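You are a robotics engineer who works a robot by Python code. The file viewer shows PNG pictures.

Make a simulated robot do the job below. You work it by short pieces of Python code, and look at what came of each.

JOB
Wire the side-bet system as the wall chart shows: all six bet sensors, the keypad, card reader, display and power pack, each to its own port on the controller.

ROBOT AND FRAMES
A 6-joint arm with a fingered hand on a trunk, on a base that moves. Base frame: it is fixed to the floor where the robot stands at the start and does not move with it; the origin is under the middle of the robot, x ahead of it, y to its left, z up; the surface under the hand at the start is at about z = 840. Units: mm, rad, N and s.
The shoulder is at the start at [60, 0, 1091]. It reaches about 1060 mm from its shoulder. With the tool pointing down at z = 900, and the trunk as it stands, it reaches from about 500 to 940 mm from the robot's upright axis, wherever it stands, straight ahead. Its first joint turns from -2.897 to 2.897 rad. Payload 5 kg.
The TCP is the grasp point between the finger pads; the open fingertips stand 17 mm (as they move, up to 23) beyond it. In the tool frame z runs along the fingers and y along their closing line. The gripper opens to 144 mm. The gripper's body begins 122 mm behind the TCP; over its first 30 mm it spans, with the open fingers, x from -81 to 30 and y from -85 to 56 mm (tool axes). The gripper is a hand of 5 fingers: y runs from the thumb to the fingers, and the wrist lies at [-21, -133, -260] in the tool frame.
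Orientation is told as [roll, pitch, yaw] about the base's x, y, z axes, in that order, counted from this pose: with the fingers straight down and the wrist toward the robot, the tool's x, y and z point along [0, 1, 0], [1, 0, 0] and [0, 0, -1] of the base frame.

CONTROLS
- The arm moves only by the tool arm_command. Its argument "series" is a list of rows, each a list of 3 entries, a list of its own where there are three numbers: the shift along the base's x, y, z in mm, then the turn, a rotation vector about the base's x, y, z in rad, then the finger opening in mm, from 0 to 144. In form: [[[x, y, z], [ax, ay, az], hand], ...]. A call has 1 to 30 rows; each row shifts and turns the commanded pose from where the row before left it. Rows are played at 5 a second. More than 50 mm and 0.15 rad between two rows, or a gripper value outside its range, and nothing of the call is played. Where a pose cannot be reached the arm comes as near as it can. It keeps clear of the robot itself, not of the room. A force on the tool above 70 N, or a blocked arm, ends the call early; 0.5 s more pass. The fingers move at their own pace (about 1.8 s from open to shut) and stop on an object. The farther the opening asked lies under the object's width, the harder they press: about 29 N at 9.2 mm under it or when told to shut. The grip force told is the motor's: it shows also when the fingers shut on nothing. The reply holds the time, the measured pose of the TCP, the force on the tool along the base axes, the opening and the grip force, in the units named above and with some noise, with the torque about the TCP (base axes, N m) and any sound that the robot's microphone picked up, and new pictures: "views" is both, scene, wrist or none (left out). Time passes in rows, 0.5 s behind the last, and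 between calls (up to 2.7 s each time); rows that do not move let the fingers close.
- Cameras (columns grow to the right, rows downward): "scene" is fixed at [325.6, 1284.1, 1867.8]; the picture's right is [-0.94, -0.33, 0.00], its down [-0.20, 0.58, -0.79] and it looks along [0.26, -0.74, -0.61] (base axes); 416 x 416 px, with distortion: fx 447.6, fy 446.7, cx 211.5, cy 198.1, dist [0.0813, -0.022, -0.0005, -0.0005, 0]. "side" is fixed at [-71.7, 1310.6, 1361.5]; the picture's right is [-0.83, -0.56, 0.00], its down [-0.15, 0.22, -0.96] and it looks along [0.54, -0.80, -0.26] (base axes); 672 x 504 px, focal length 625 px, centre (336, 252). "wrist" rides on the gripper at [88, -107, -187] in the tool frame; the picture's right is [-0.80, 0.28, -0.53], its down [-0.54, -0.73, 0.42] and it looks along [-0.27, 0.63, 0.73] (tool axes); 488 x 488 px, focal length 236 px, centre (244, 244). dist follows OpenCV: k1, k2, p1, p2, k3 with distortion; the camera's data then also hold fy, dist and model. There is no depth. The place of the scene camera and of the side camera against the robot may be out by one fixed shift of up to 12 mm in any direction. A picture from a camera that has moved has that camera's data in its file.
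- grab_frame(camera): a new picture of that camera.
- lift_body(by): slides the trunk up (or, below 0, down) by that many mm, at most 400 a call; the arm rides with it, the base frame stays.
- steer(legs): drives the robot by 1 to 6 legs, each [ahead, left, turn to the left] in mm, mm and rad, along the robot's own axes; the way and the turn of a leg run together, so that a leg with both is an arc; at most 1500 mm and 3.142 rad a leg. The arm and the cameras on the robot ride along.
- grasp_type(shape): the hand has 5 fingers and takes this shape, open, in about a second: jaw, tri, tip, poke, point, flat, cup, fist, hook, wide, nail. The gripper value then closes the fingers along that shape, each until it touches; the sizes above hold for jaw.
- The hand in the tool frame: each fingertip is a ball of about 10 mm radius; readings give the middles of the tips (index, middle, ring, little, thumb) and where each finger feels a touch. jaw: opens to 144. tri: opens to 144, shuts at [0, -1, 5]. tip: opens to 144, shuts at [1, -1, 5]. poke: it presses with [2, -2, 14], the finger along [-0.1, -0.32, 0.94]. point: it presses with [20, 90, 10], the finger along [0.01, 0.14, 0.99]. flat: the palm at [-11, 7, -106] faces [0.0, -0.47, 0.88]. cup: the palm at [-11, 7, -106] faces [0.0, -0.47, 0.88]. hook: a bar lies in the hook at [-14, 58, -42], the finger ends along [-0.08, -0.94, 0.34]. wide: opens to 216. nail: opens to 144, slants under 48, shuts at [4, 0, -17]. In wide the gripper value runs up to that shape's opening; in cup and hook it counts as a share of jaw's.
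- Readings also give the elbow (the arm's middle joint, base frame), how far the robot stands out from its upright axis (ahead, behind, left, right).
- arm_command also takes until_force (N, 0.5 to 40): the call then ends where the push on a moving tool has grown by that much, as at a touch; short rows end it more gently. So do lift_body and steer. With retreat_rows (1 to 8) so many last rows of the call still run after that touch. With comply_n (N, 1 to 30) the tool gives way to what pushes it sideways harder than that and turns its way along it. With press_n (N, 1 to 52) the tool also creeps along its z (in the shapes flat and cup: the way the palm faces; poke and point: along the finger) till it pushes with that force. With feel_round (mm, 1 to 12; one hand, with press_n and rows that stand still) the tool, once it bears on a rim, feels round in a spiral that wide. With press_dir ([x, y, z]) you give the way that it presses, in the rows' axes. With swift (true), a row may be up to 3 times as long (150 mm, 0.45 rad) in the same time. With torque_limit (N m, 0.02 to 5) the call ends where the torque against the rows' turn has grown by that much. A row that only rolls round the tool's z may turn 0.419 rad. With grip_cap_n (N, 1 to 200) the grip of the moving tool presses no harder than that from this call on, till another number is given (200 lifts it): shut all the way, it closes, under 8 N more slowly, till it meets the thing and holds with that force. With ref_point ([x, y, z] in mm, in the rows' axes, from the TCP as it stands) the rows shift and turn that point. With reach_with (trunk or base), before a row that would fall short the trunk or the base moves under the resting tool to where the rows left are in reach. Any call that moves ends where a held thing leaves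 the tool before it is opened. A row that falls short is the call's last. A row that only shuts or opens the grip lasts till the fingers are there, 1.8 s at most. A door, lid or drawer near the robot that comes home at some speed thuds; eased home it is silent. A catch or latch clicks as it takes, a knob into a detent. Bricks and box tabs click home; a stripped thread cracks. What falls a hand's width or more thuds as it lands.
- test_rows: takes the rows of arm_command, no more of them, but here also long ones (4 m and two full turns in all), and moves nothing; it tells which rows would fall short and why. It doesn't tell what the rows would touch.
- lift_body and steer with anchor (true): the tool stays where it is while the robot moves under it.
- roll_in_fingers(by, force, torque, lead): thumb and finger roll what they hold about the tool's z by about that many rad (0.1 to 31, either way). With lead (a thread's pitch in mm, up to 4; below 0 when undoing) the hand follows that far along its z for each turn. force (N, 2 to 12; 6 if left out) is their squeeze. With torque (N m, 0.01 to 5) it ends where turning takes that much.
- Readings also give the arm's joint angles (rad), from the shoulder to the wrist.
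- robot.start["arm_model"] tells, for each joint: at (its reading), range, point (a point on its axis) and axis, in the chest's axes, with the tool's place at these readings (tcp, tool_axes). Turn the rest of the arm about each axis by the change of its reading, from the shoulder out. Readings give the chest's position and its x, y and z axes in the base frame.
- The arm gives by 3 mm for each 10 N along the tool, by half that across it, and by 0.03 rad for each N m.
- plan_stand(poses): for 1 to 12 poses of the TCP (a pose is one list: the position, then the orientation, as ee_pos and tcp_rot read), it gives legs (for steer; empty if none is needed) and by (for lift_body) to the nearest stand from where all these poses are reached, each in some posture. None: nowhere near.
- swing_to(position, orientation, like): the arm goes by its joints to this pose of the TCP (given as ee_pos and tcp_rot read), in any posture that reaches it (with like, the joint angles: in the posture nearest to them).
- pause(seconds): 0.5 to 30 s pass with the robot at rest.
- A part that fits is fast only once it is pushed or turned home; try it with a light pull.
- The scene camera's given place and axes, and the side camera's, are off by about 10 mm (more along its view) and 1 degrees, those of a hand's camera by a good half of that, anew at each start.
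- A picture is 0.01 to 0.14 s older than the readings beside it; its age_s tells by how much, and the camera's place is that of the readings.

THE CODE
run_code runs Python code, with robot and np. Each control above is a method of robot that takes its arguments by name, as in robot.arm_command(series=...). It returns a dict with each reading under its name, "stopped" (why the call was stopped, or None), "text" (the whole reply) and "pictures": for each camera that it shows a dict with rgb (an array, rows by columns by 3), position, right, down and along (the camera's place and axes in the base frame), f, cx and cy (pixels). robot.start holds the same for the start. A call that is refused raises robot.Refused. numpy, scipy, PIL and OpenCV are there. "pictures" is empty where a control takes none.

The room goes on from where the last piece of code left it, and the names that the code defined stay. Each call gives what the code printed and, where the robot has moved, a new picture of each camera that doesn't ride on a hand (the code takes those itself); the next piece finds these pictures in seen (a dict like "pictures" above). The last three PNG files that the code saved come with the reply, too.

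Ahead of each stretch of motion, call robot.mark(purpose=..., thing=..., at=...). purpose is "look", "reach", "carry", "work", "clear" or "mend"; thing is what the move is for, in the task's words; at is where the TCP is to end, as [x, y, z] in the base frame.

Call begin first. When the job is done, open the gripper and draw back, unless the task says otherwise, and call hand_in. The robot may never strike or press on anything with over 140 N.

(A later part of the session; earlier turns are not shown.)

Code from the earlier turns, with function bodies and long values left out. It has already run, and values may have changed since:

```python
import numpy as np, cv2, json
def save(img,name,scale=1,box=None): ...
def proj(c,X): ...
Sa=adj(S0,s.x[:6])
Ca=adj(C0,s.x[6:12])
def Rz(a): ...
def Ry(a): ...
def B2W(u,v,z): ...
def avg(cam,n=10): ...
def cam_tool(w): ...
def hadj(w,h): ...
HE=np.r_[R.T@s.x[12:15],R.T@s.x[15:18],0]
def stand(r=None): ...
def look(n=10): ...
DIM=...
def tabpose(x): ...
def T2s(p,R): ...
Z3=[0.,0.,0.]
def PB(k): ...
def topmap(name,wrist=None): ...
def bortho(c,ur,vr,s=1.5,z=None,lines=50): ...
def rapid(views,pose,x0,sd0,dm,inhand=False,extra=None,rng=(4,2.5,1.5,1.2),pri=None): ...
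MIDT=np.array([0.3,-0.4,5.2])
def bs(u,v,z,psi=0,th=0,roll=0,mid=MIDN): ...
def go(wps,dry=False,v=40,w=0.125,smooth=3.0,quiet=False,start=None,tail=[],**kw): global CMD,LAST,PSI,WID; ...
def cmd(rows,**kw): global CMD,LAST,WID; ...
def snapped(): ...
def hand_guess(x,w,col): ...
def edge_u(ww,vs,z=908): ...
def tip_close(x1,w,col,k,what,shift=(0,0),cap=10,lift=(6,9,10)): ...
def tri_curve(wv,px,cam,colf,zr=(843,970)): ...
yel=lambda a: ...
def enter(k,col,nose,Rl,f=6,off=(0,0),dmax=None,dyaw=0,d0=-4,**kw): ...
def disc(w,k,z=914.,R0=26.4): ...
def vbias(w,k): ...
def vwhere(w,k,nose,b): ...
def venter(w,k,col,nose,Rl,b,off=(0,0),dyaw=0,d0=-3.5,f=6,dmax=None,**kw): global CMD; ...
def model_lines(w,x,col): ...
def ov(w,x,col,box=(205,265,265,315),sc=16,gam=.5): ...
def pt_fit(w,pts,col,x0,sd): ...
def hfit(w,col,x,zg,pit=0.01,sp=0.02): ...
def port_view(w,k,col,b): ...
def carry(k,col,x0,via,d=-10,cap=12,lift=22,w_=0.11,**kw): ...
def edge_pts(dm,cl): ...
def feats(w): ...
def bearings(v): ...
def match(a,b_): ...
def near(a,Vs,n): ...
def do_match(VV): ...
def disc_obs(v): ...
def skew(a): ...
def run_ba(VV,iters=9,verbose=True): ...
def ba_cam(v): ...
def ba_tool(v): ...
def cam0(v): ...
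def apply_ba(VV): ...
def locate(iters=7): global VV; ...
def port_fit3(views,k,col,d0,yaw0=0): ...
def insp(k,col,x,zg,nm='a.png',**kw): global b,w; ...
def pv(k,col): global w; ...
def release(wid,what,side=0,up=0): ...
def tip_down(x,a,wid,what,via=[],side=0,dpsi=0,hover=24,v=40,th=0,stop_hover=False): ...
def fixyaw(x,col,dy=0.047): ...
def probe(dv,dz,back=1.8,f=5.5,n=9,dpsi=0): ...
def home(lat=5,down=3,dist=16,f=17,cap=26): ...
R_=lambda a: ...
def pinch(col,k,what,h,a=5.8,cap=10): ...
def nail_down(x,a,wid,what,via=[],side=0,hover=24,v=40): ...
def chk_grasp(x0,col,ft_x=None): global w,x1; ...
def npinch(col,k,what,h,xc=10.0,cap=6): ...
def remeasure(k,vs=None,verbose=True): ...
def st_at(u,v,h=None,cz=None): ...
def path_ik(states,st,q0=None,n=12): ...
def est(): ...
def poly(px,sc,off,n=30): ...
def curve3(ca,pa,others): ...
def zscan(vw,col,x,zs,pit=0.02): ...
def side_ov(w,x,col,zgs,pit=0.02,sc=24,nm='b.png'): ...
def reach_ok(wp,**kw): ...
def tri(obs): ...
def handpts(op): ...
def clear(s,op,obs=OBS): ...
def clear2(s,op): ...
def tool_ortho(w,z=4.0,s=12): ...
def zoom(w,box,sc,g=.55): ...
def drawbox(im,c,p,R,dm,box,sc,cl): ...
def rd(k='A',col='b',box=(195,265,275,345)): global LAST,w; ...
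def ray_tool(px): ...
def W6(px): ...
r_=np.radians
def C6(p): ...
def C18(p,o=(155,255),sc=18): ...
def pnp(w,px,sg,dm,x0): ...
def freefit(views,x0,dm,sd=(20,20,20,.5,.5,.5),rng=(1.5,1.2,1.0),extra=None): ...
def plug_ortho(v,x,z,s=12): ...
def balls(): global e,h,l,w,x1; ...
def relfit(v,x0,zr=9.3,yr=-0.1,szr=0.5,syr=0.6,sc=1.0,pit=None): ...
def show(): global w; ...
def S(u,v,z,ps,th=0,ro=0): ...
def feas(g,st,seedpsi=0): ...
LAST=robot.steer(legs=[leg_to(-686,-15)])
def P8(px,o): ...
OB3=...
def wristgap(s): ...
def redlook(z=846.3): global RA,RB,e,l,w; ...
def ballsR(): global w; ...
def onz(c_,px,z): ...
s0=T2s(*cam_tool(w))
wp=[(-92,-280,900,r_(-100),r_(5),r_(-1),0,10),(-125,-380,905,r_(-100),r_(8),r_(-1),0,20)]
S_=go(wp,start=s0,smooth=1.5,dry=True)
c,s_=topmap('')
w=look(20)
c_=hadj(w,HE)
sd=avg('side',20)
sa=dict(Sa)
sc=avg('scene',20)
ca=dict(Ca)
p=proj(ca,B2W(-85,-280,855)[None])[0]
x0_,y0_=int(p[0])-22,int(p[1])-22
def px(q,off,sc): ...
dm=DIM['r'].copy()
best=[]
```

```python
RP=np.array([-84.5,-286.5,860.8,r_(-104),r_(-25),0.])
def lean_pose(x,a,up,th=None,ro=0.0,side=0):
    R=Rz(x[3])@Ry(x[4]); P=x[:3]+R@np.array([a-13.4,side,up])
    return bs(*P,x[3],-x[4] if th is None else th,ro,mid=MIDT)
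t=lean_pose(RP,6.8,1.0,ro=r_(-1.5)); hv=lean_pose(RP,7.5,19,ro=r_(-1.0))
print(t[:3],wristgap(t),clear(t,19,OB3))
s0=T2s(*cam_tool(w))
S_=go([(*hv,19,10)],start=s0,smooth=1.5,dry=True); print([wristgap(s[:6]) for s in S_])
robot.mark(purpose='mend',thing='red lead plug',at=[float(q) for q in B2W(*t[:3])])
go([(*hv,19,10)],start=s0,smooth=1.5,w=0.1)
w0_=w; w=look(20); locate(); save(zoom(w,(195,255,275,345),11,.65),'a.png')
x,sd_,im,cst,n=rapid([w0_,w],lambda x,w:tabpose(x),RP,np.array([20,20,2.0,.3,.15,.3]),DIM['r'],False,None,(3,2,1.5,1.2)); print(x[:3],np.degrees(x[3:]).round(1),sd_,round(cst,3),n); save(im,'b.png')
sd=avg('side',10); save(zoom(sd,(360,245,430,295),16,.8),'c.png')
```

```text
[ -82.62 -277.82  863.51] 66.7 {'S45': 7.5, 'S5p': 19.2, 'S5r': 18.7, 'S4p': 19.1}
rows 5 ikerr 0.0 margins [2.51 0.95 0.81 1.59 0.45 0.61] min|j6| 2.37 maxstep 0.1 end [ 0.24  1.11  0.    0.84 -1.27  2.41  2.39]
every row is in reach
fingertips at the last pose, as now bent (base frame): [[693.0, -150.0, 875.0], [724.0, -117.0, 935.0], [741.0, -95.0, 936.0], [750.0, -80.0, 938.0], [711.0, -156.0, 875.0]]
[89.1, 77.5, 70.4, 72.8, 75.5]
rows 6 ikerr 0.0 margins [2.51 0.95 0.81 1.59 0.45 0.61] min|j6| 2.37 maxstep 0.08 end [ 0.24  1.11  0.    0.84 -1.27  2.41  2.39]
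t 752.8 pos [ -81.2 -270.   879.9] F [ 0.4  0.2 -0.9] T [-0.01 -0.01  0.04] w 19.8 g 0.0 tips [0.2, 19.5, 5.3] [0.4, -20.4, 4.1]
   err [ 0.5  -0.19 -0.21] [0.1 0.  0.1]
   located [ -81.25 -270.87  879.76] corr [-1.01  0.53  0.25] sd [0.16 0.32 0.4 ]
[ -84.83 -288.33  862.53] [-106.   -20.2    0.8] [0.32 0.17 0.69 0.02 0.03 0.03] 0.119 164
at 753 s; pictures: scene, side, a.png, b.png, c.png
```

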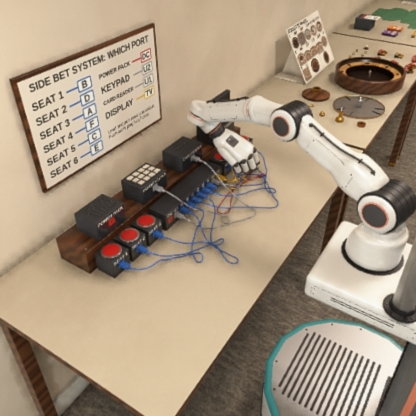

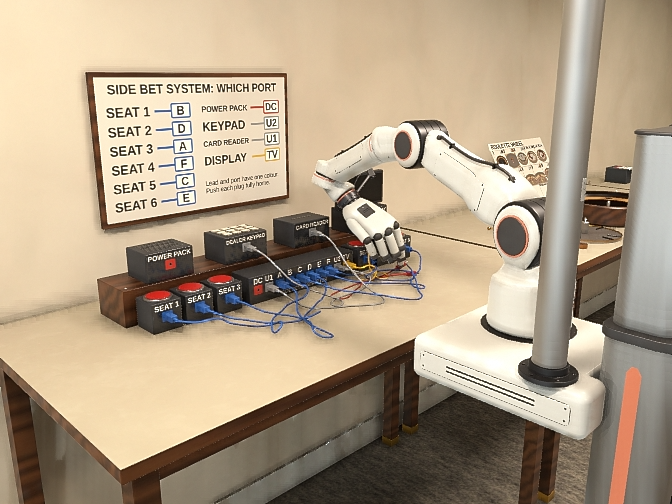

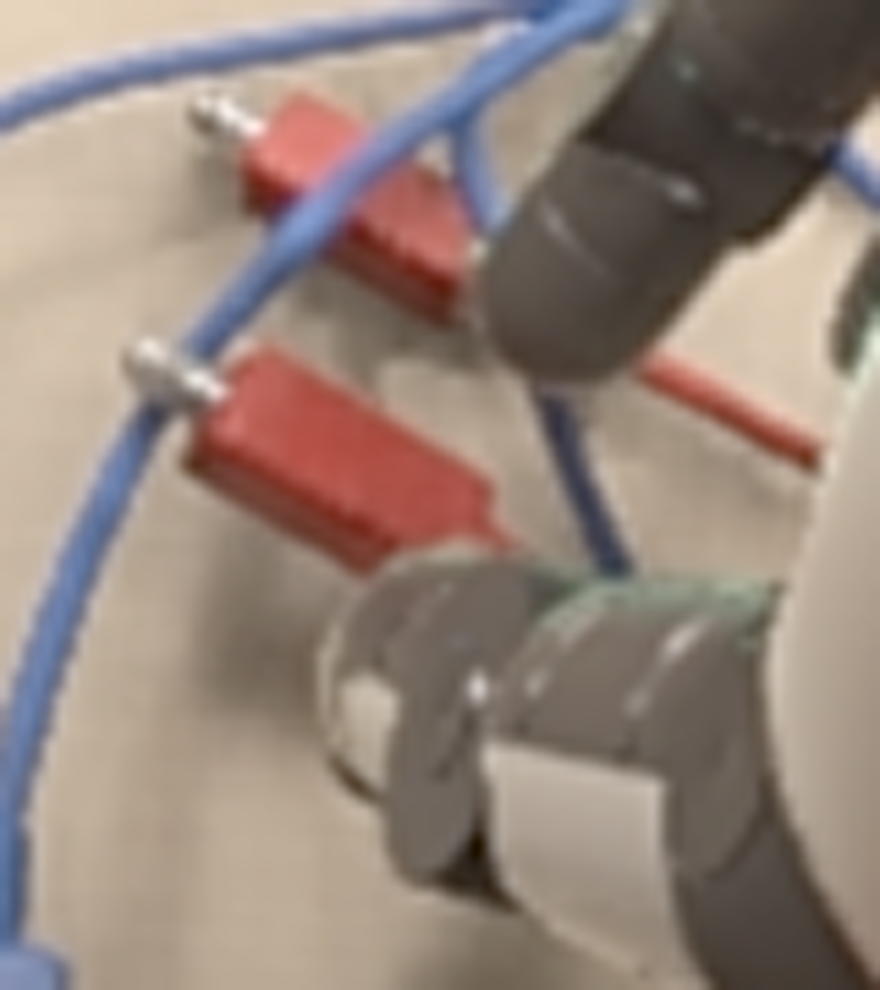

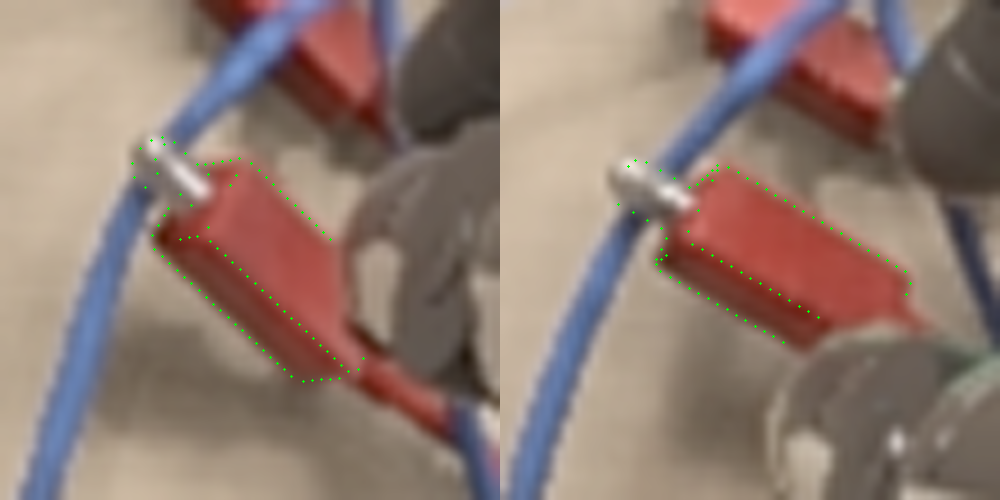

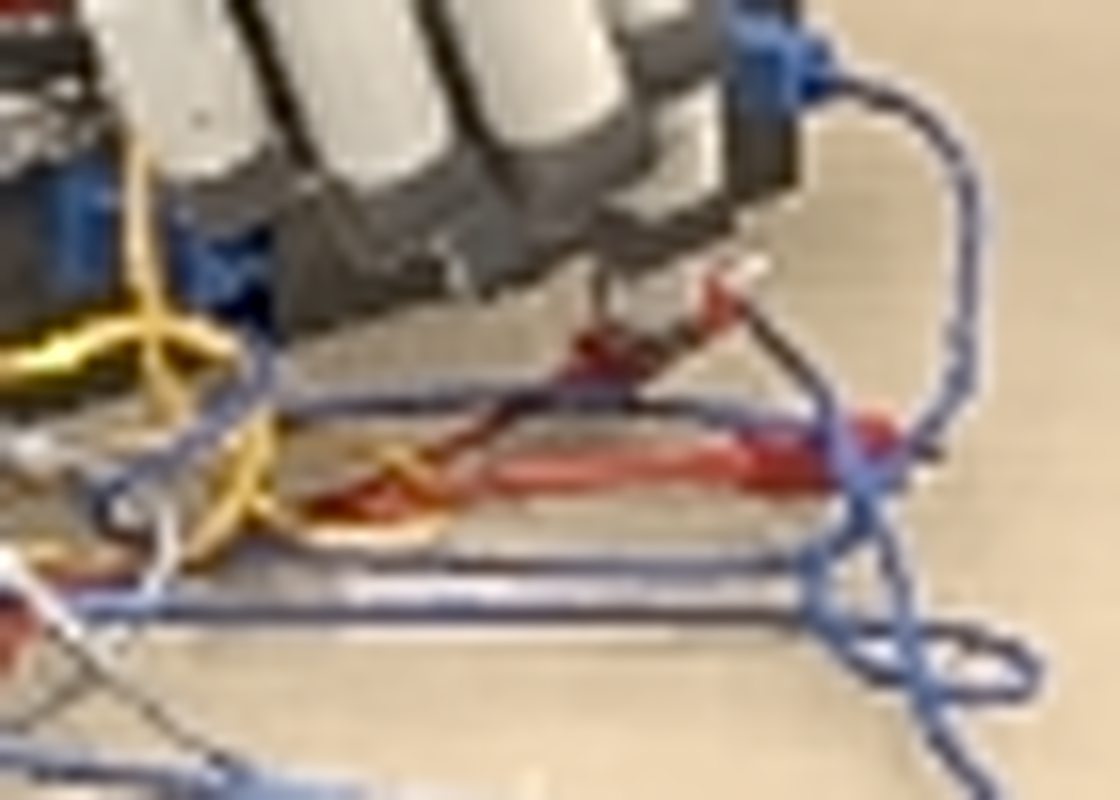

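```python
RP=x.copy(); RP[2]=861.9; RP[4]=r_(-21.5)
R_=Rz(RP[3])@Ry(RP[4]); P=RP[:3]+R_@np.array([7.0-13.4,0,0.5])
t=bs(*P,r_(-102.5),r_(25),r_(-1.0),mid=MIDT); print(P,wristgap(t),clear(t,19,OB3))
s0=T2s(*cam_tool(w))
go([(*t,19,6)],start=s0,smooth=1,until_force=3)
w1_=w; w=look(20); locate(); save(zoom(w,(195,255,275,345),11,.65),'a.png')
x,sd_,im,cst,n=rapid([w],lambda x,w:tabpose(x),RP,np.array([20,20,0.5,.3,.05,.3]),DIM['r'],False,None,(3,2,1.5,1.2)); print(x[:3],np.degrees(x[3:]).round(1),sd_,round(cst,3),n); save(im,'b.png')
h=hand_guess(x,w,'r'); print(h[:3],np.degrees(h[3:]),LAST['fingertips'])
sd=avg('side',10); save(zoom(sd,(360,245,430,295),16,.8),'c.png')
```

```text
[ -83.14 -282.43  860.02] 71.3 {'S45': 9.3, 'S5p': 18.3, 'S5r': 17.3, 'S4p': 20.6}
rows 4 ikerr 0.0 margins [2.61 0.94 0.82 1.6  0.47 0.58] min|j6| 2.33 maxstep 0.02 end [ 0.25  1.12  0.    0.87 -1.24  2.33  2.43]
t 754.1 pos [ -83.3 -279.4  864.4] F [0.2 0.2 0.1] T [ 0.    0.03 -0.02] w 20.0 g 0.1 tips [0.4, 19.1, 5.0] [0.4, -20.4, 4.1]
   err [-0.3   0.75  0.01] [-0.2 -0.  -0.2]
   located [ -83.94 -279.42  865.12] corr [-0.34 -1.57  0.58] sd [0.16 0.29 0.36]
[ -84.74 -287.87  861.93] [-107.4  -20.6    4. ] [0.31 0.17 0.49 0.03 0.04 0.04] 0.151 77
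[ 6.3  -1.13  6.41] [-4.85  4.35  3.06] [[0.4, 19.1, 5.0], [-12.1, -5.4, -67.5], [-36.4, -9.9, -78.6], [-51.0, -11.0, -88.2], [0.4, -20.4, 4.1]]
at 754 s; pictures: scene, side, a.png, b.png, c.png
```

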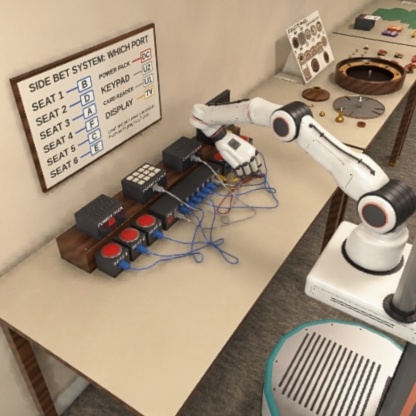

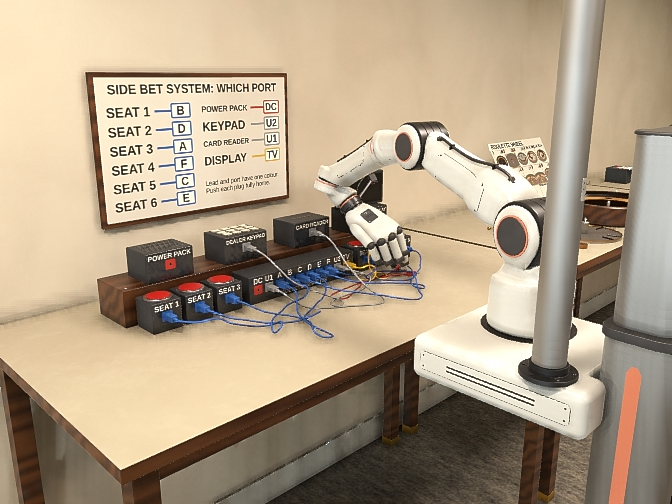

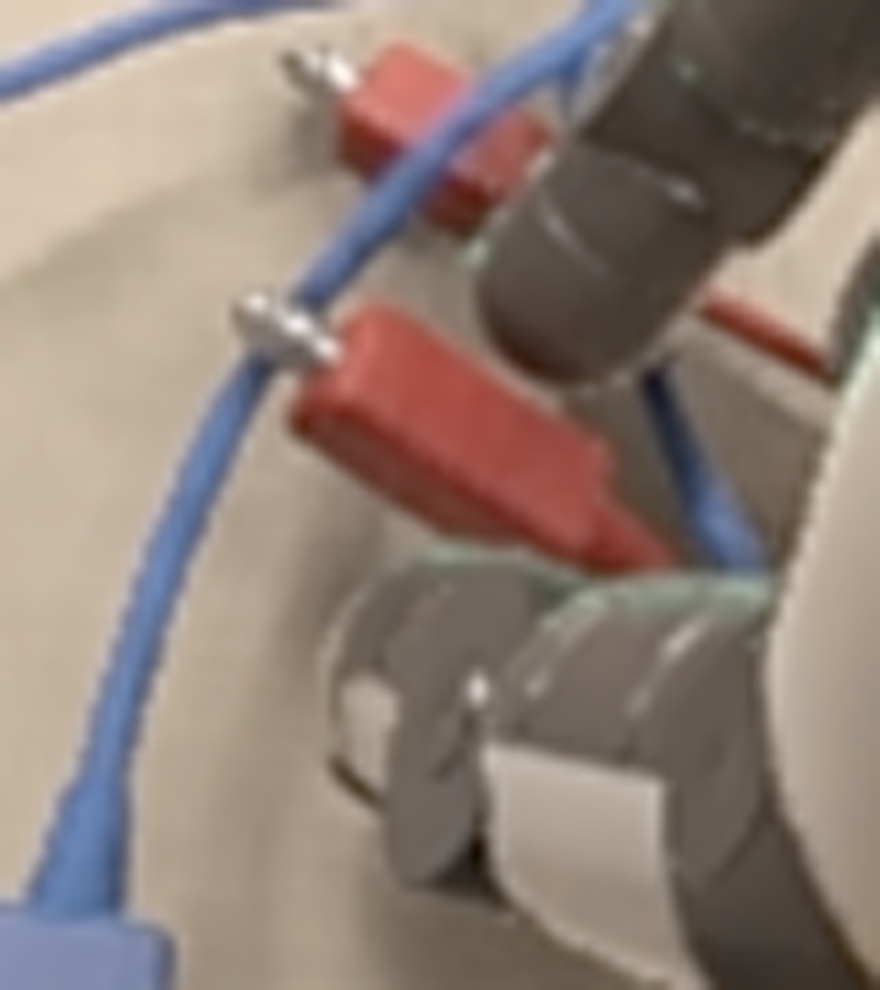

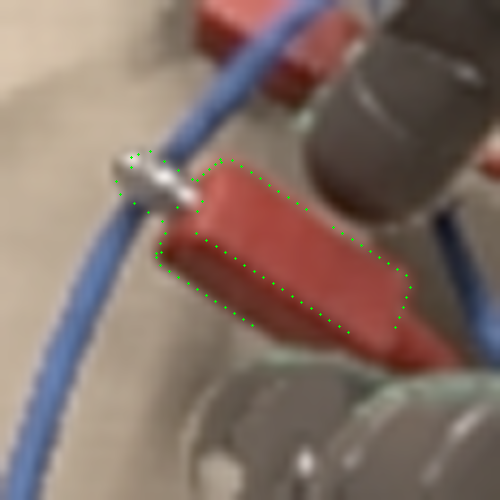

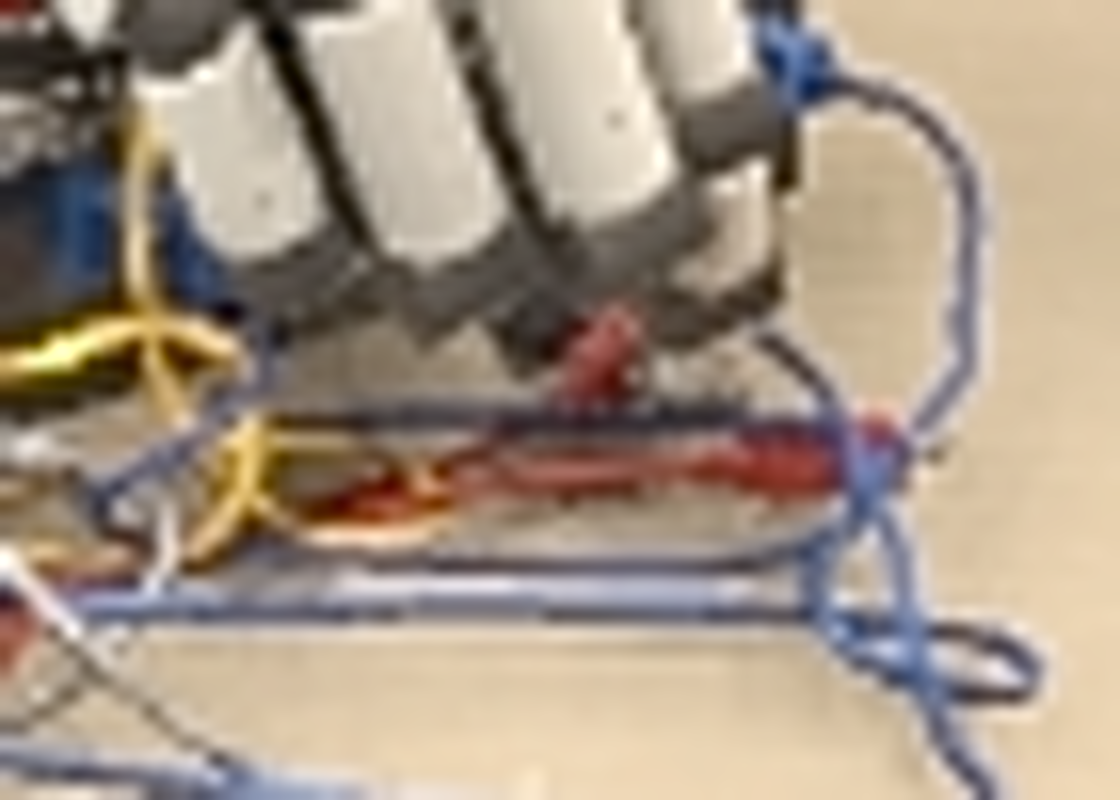

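```python
tp,tR=cam_tool(w); d=tR@np.array([-0.8,0,0.8])
cmd([[[float(q) for q in d],Z3,19.],[Z3,Z3,0.]],grip_cap_n=12)
w=look(20); locate(); save(zoom(w,(195,255,275,345),11,.65),'a.png')
h[0]+=0.8; h[2]-=0.8
xr,nose,Rl,im=hfit(w,'r',h,5.3,pit=0.07,sp=0.1); save(ov(w,xr,'r',(202,262,262,322),10),'b.png')
```

```text
t 755.7 pos [ -83.5 -279.2  863.9] F [-0.4 -0.3  0.4] T [-0.04  0.02  0.05] w 6.6 g 12.1 tips [1.6, 11.1, 6.4] [0.1, -15.4, 4.2]
   > touch: [[2.1, 4.7, 5.2], -, -, -, [-0.8, -6.5, 3.8]]
   located [ -84.2  -279.18  864.32] corr [ 0.23 -0.61  0.85] sd [0.14 0.25 0.28]
inhand [ 7.34 -2.26  6.37] ypr [-2.3  8.5  3.8] sd [1.8 3.  1.5] nose [28.79 -1.39  9.57] c 0.15 73
at 756 s; pictures: scene, side, a.png, b.png
```

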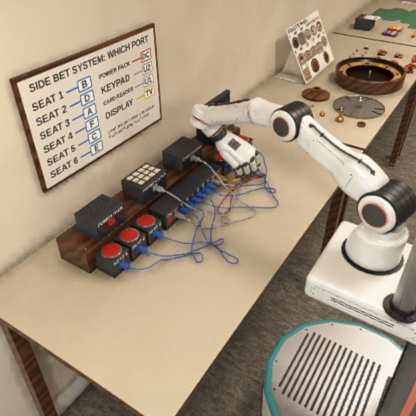

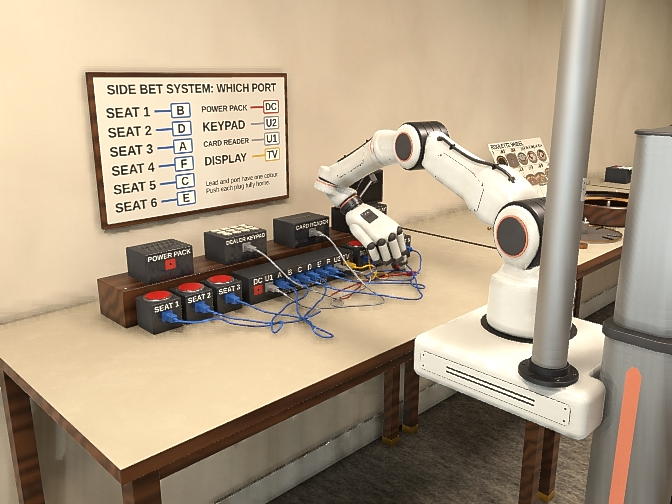

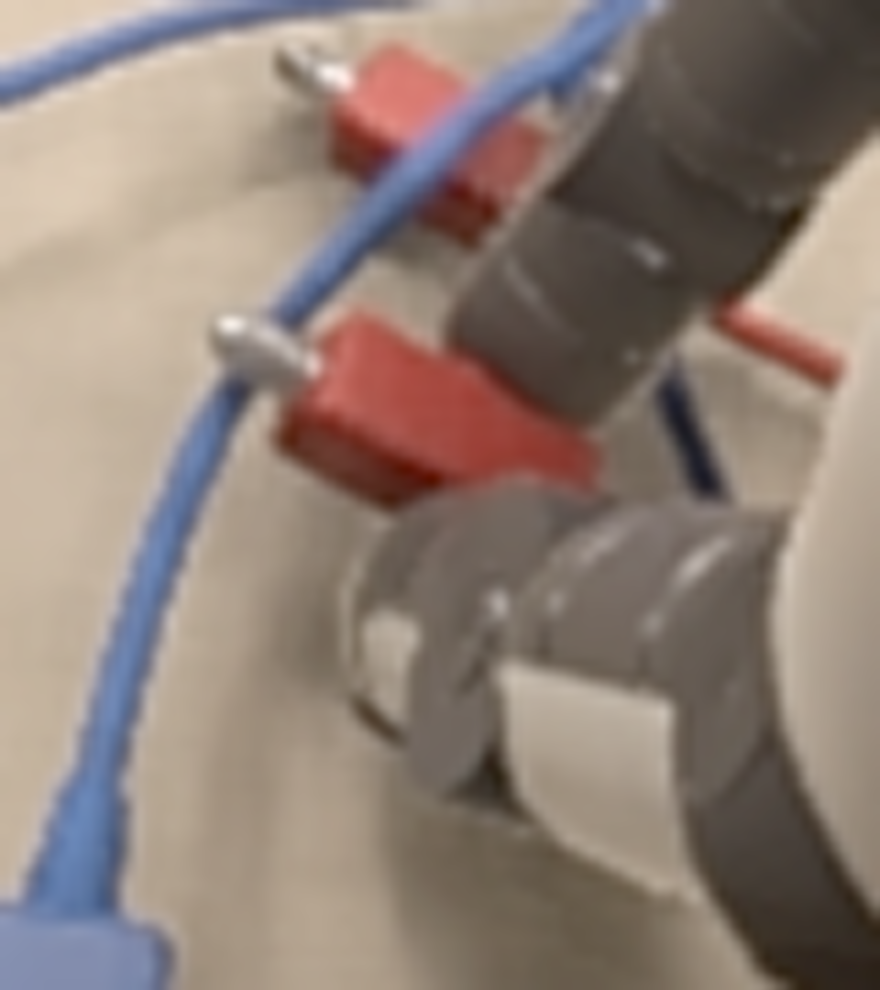

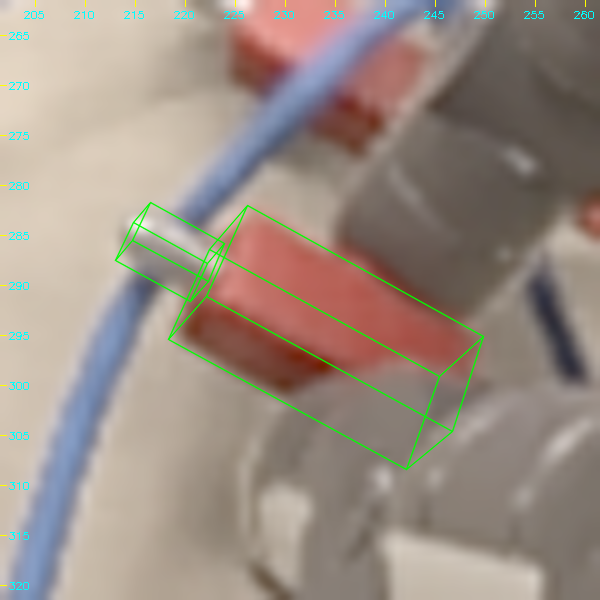

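```python
s0=T2s(*cam_tool(w))
PULL=[(-87,-282,895,r_(-102),r_(27),r_(0),0,10),(-112,-330,985,r_(-92),r_(35),0,0,25),(-160,-335,1130,r_(-65),r_(50),0,0,25),(-190,-310,1330,r_(-35),r_(68),0,0,25),(-200,-285,1500,r_(-15),r_(80),0,0,25),(-210,-260,1700,r_(-10),r_(90),0,0,25)]
Q,mar,m6,em=path_ik([s0]+[p[:6] for p in PULL],stand()); print(Q,mar,m6,em)
S_=go(PULL[:2],start=s0,smooth=1.5,dry=True); print([wristgap(s[:6]) for s in S_])
```

```text
[[ 0.25  1.11  0.    0.87 -1.24  2.33  2.43]
 [ 0.24  1.04  0.    0.94 -1.26  2.32  2.45]
 [ 0.25  0.8   0.    1.19 -1.39  2.19  2.45]
 [ 0.16  0.23  0.    1.81 -1.56  1.78  2.62]
 [ 0.17 -0.39  0.    2.14 -1.68  1.3   2.58]
 [ 0.38 -0.61  0.    2.   -1.23  0.73  2.31]
 [ 0.4  -0.48  0.    1.5  -0.91  0.79  1.95]] [2.46 0.85 0.43 1.17 0.53 0.38] 0.7292022315563442 0.010776147268911442
rows 9 ikerr 0.0 margins [2.61 0.95 0.85 1.47 0.53 0.55] min|j6| 2.19 maxstep 0.06 end [ 0.25  0.8   0.    1.19 -1.39  2.19  2.45]
every row is in reach
fingertips at the last pose, as now bent (base frame): [[648.0, -204.0, 980.0], [679.0, -152.0, 1039.0], [689.0, -129.0, 1034.0], [693.0, -111.0, 1032.0], [674.0, -207.0, 981.0]]
[72.7, 76.6, 81.9, 89.2, 101.5, 116.5, 132.6, 148.0, 153.8]
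at 756 s; pictures: scene, side
```

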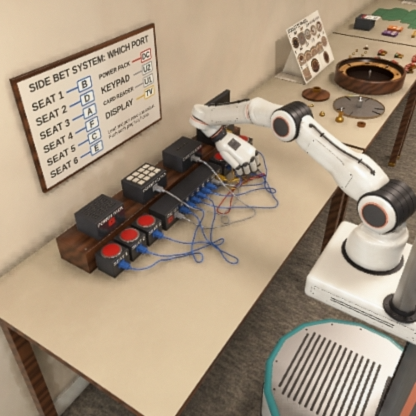

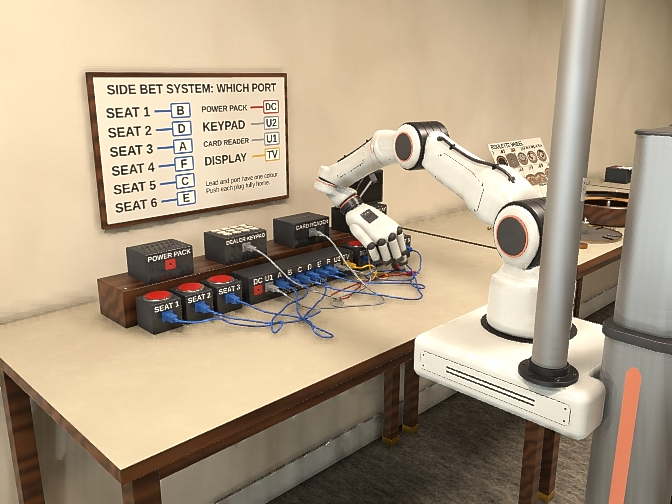

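```python
PULL=[(-87,-282,895,r_(-102),r_(27),r_(0),0,10),(-115,-355,975,r_(-98),r_(35),0,0,25),(-175,-460,1100,r_(-92),r_(45),0,0,25)]
Q,mar,m6,em=path_ik([s0]+[p[:6] for p in PULL],stand()); print(Q,mar,m6,em)
robot.mark(purpose='carry',thing='red lead, drawn out of the other cords',at=[float(q) for q in B2W(*PULL[1][:3])])
go(PULL[:2],start=s0,smooth=1.5,until_force=3)
def pullview(box=(290,150,480,340),sc=6):
    global w,sd
    w=look(); save(zoom(w,(150,220,350,420),5,.65),'a.png'); sd=avg('side',10); save(zoom(sd,box,sc,.8),'b.png')
    c,s_=topmap(''); save(bortho(c,(-330,60),(-480,260),s=1.6),'c.png')
pullview()
```

```text
[[ 0.25  1.11  0.    0.87 -1.24  2.33  2.43]
 [ 0.24  1.04  0.    0.94 -1.26  2.32  2.45]
 [ 0.3   0.89  0.    1.06 -1.44  2.3   2.4 ]
 [ 0.42  0.64  0.    1.24 -1.6   2.15  2.37]] [2.44 0.95 0.84 1.26 0.53 0.56] 2.1482409595189327 0.010776147268911442
rows 10 ikerr 0.0 margins [2.56 0.95 0.85 1.43 0.53 0.56] min|j6| 2.3 maxstep 0.04 end [ 0.3   0.89  0.    1.06 -1.44  2.3   2.4 ]
t 761.9 pos [-114.8 -355.1  972.9] F [-0.4  0.2 -0.5] T [-0.01  0.03 -0.03] w 6.5 g 12.0 tips [1.6, 11.1, 6.4] [0.1, -15.4, 4.2]
   > touch: [[0.5, 4.1, 5.7], -, -, -, [0.3, -7.1, 5.0]]
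   err [ 0.65 -0.58 -1.95] [-0.1 -0.3 -0.1]
at 762 s; pictures: scene, side, a.png, b.png, c.png
```

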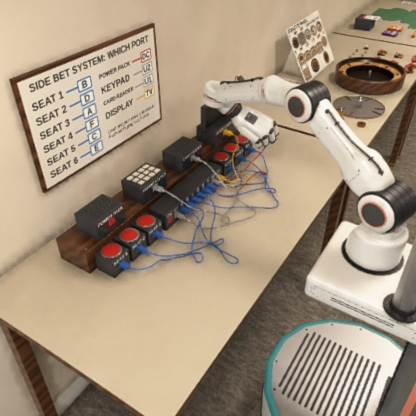

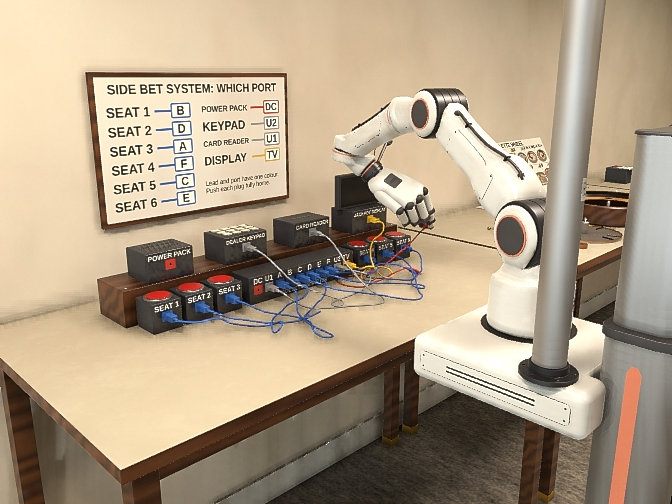

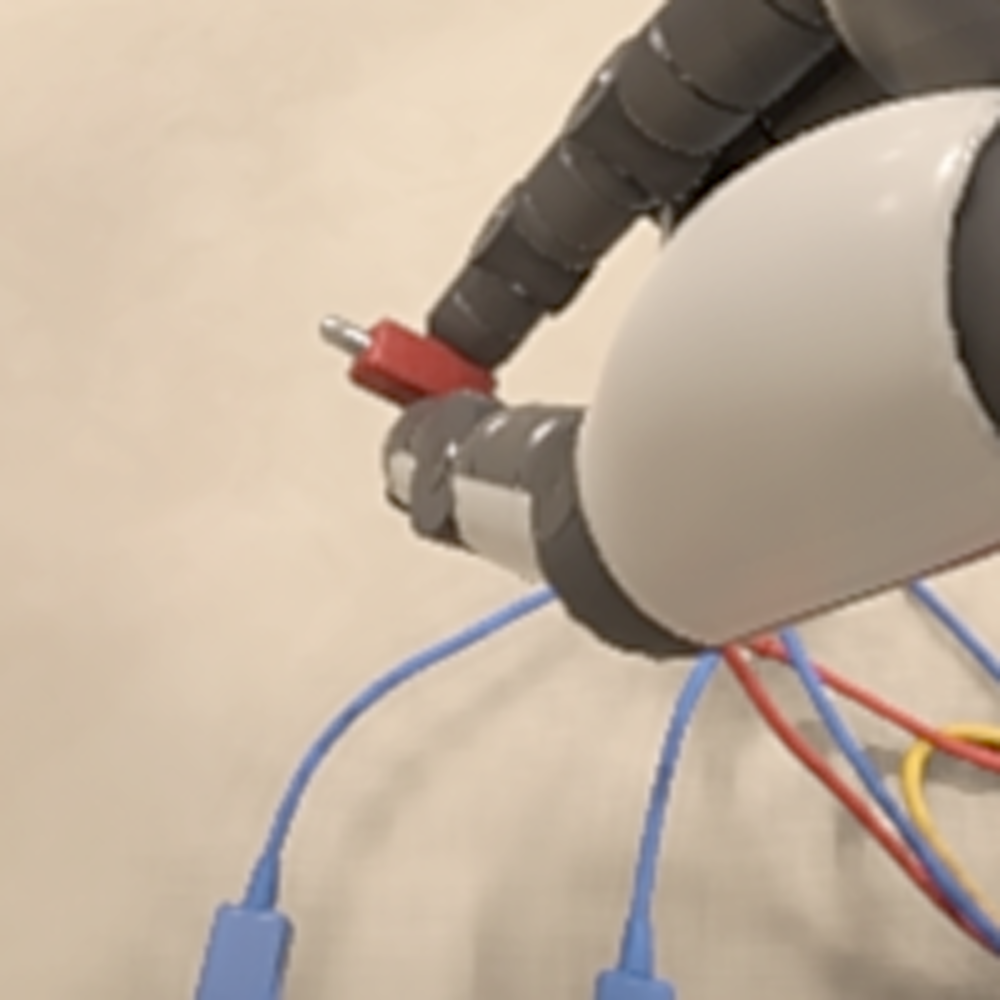

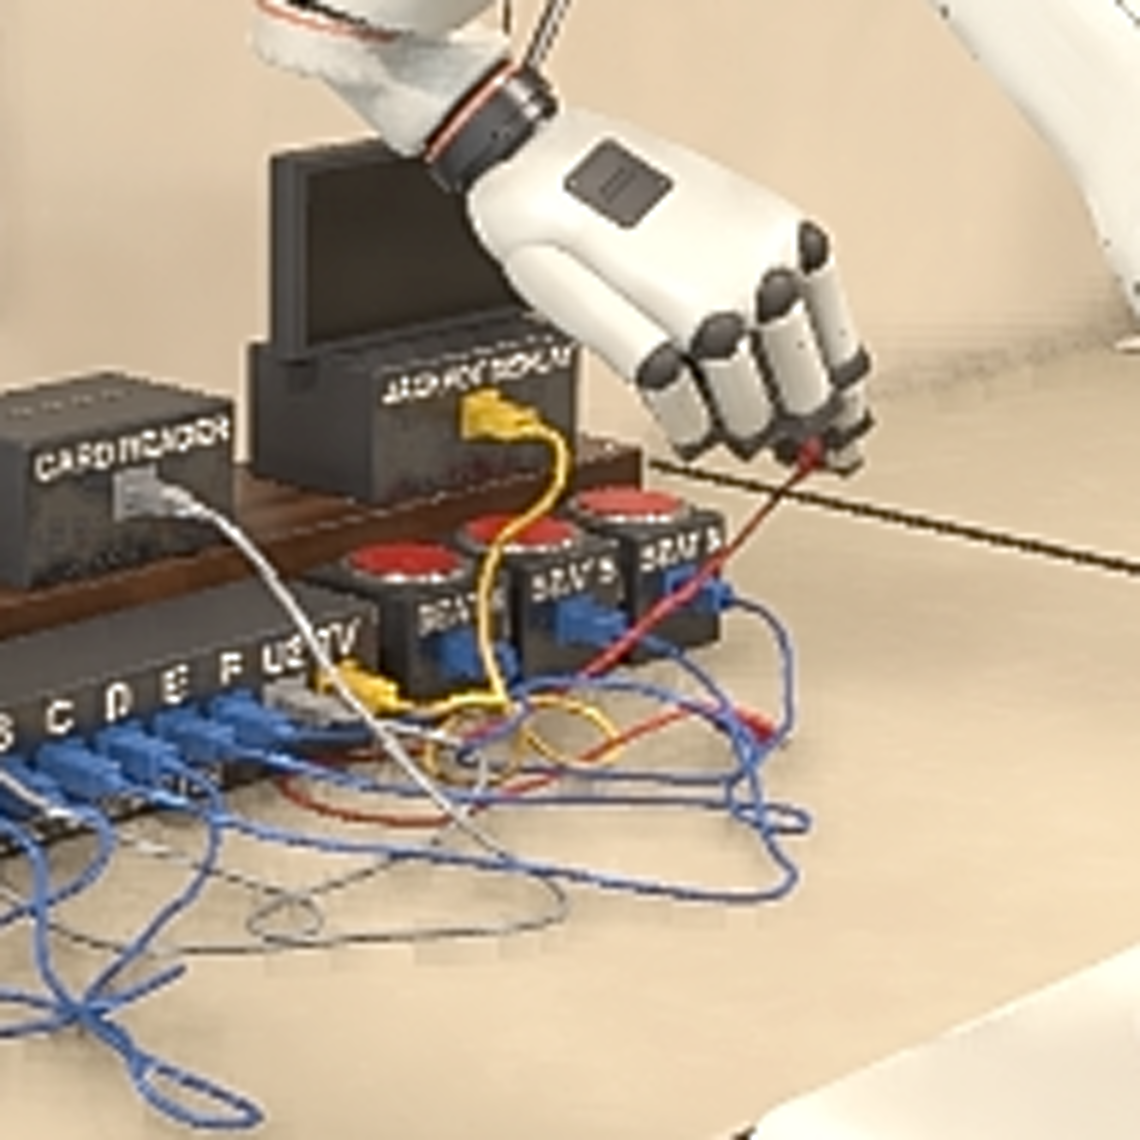

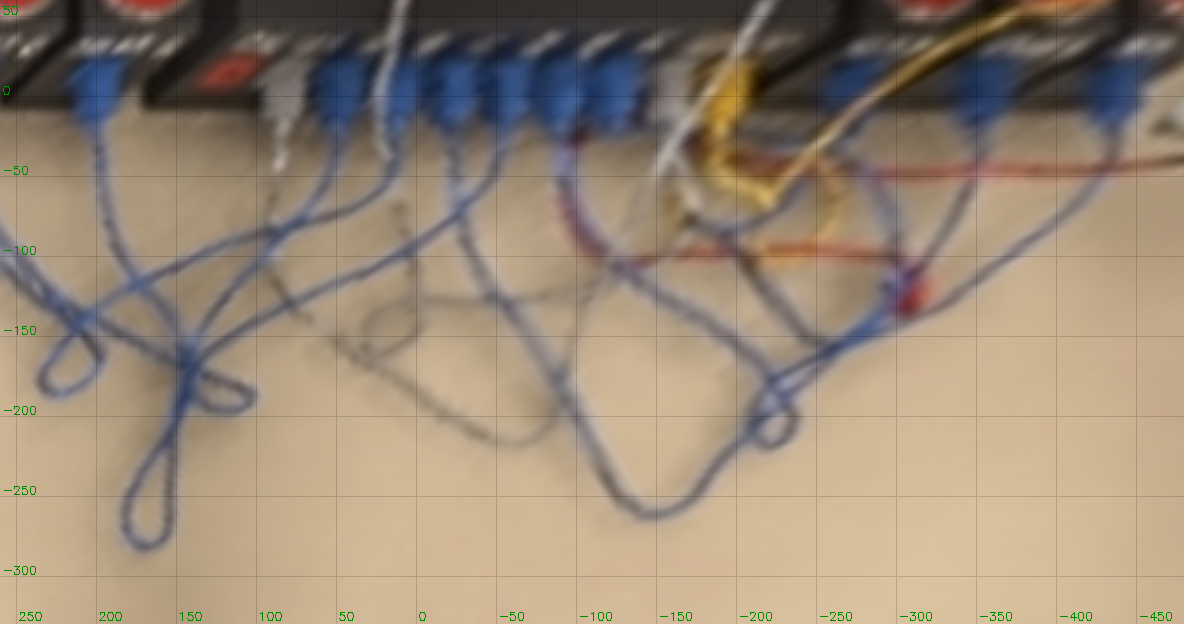

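```python
robot.mark(purpose='carry',thing='red lead, drawn out of the other cords',at=[float(q) for q in B2W(*PULL[2][:3])])
go(PULL[2:],smooth=1.5,until_force=3)
pullview((300,130,520,330),5)
save(bortho(hadj(w,HE),(-250,30),(-450,0),s=2.4,z=855),'c.png')
```

```text
rows 9 ikerr 0.0 margins [2.44 1.18 1.03 1.26 0.57 0.61] min|j6| 2.15 maxstep 0.04 end [ 0.42  0.64  0.    1.24 -1.6   2.15  2.36]
t 769.6 pos [-174.  -460.2 1100.9] F [ 0.3 -0.  -0.7] T [-0.02 -0.01 -0.02] w 6.5 g 12.2 tips [1.6, 11.1, 6.4] [0.1, -15.4, 4.2]
   > touch: [[1.8, 5.0, 4.9], -, -, -, [-0.2, -7.2, 5.5]]
   err [ 1.63 -0.92  1.64] [ 0.3  0.2 -0.1]
at 770 s; pictures: scene, side, a.png, b.png, c.png
```

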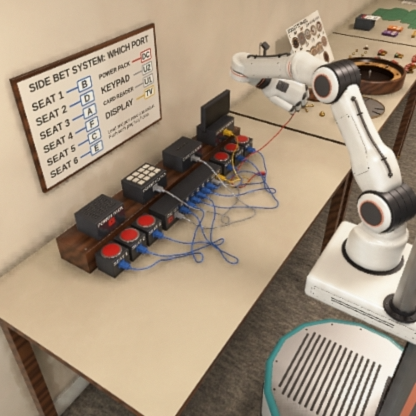

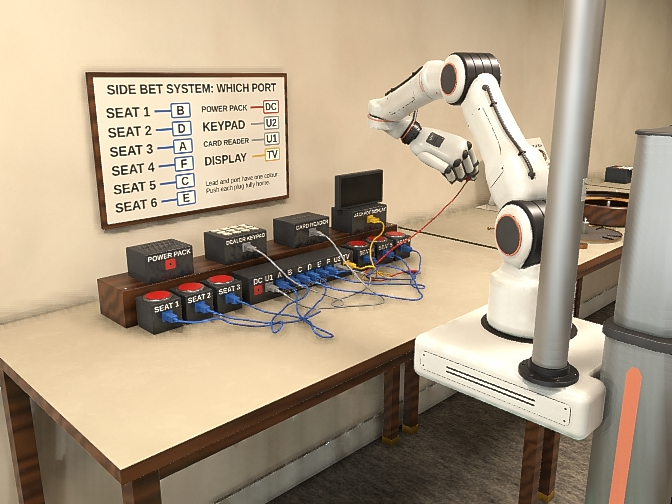

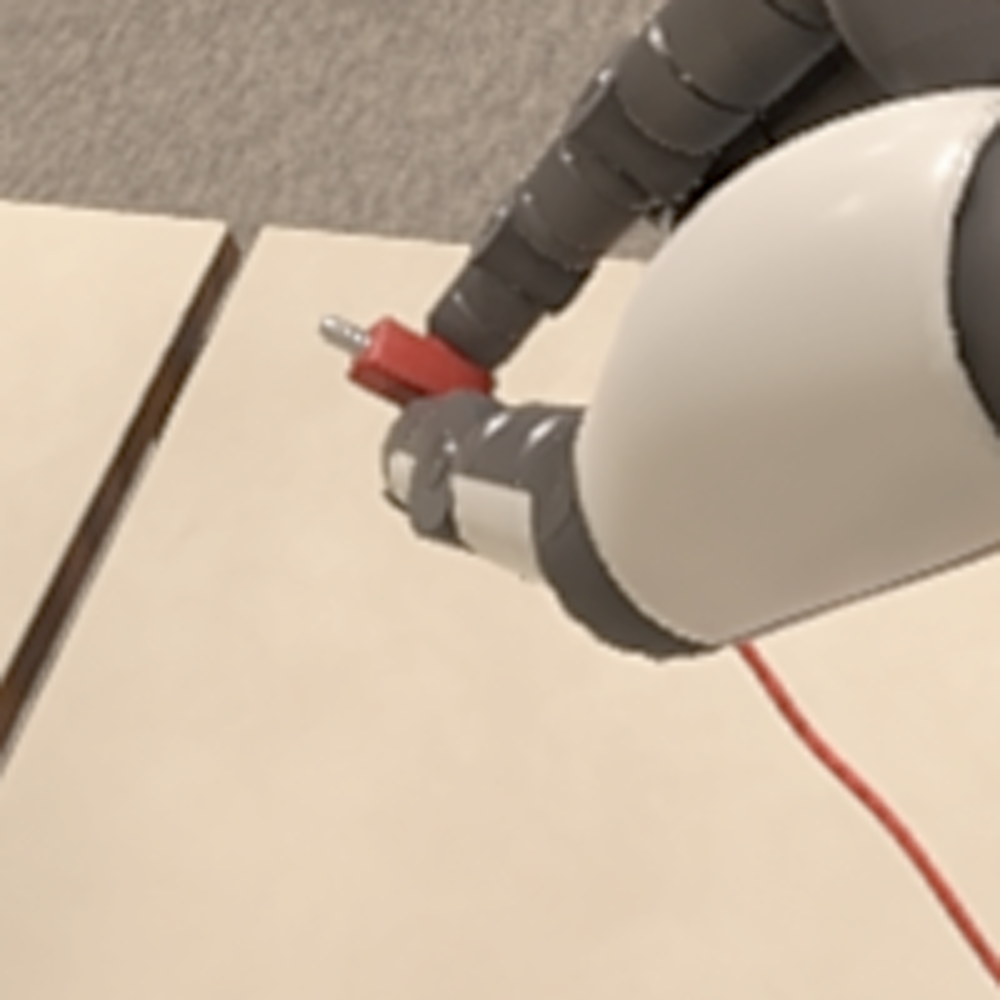

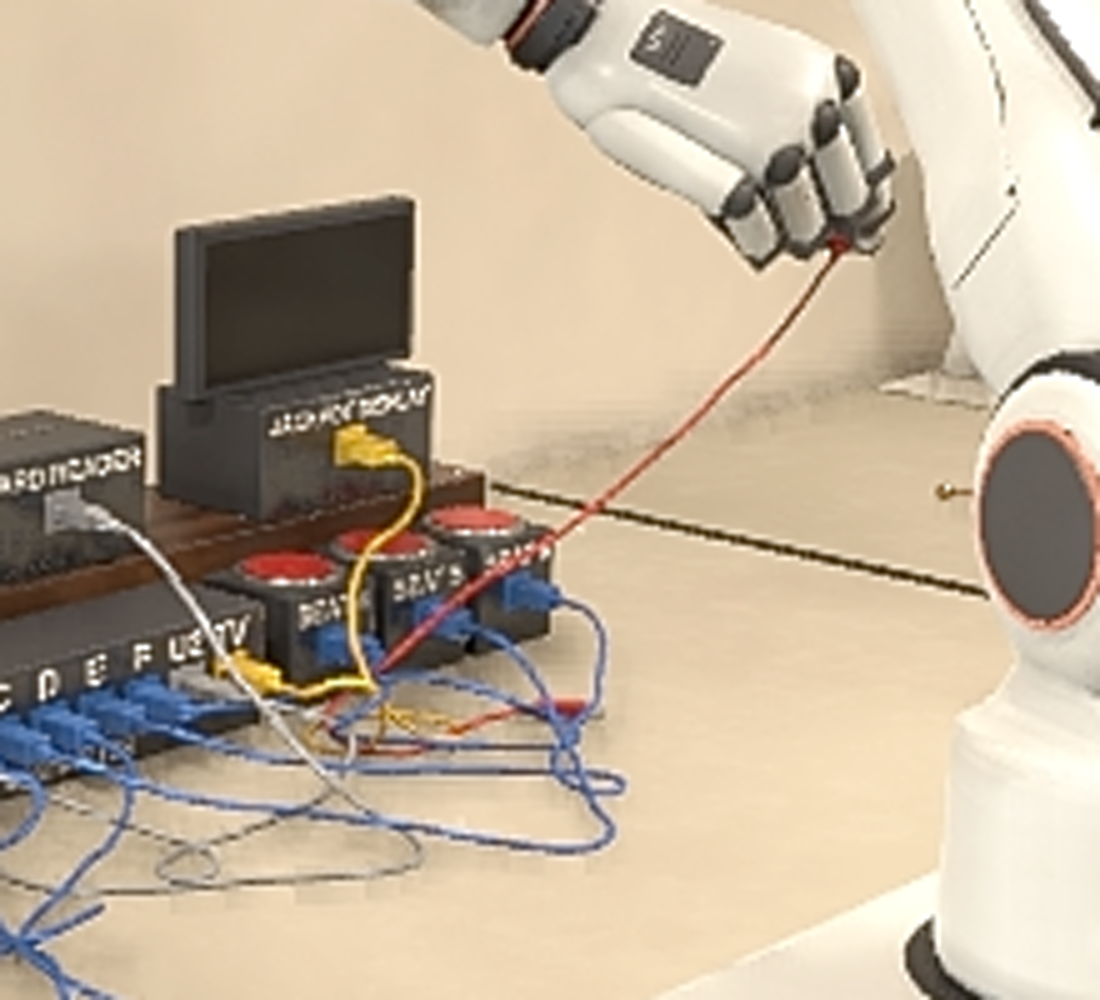

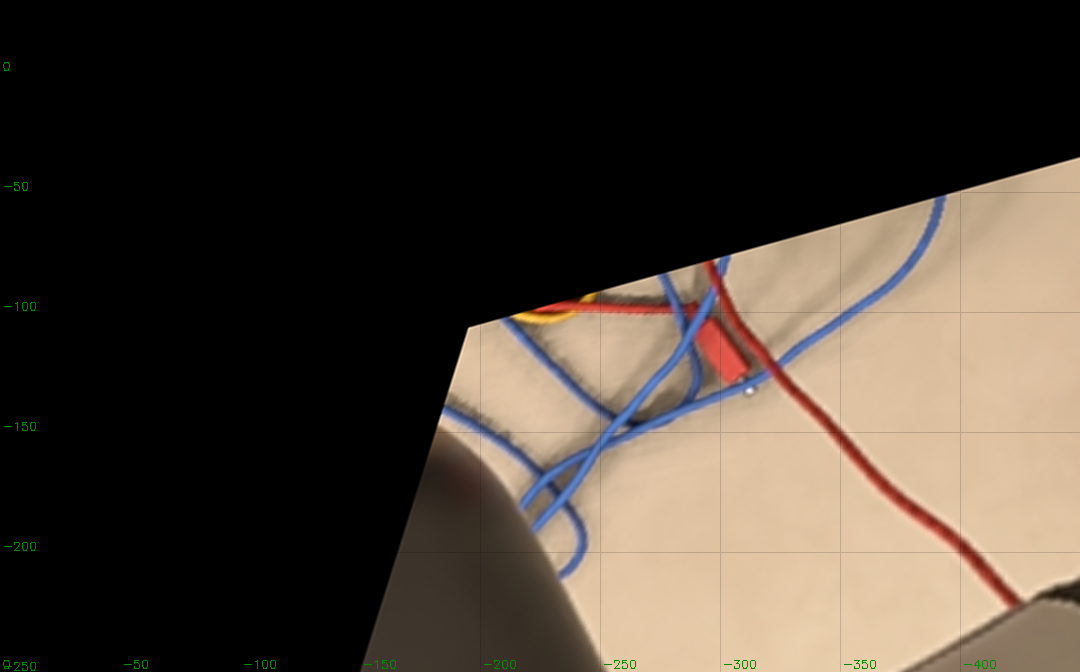

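```python
sd=avg('side',40); sc=avg('scene',40)
save(zoom(sd,(340,245,430,300),14,.8),'a.png'); save(zoom(sc,(205,150,275,210),16,.8),'b.png'); save(zoom(w,(0,244,488,488),2.5,.7),'c.png')
```

```text
at 770 s; pictures: a.png, b.png, c.png
```

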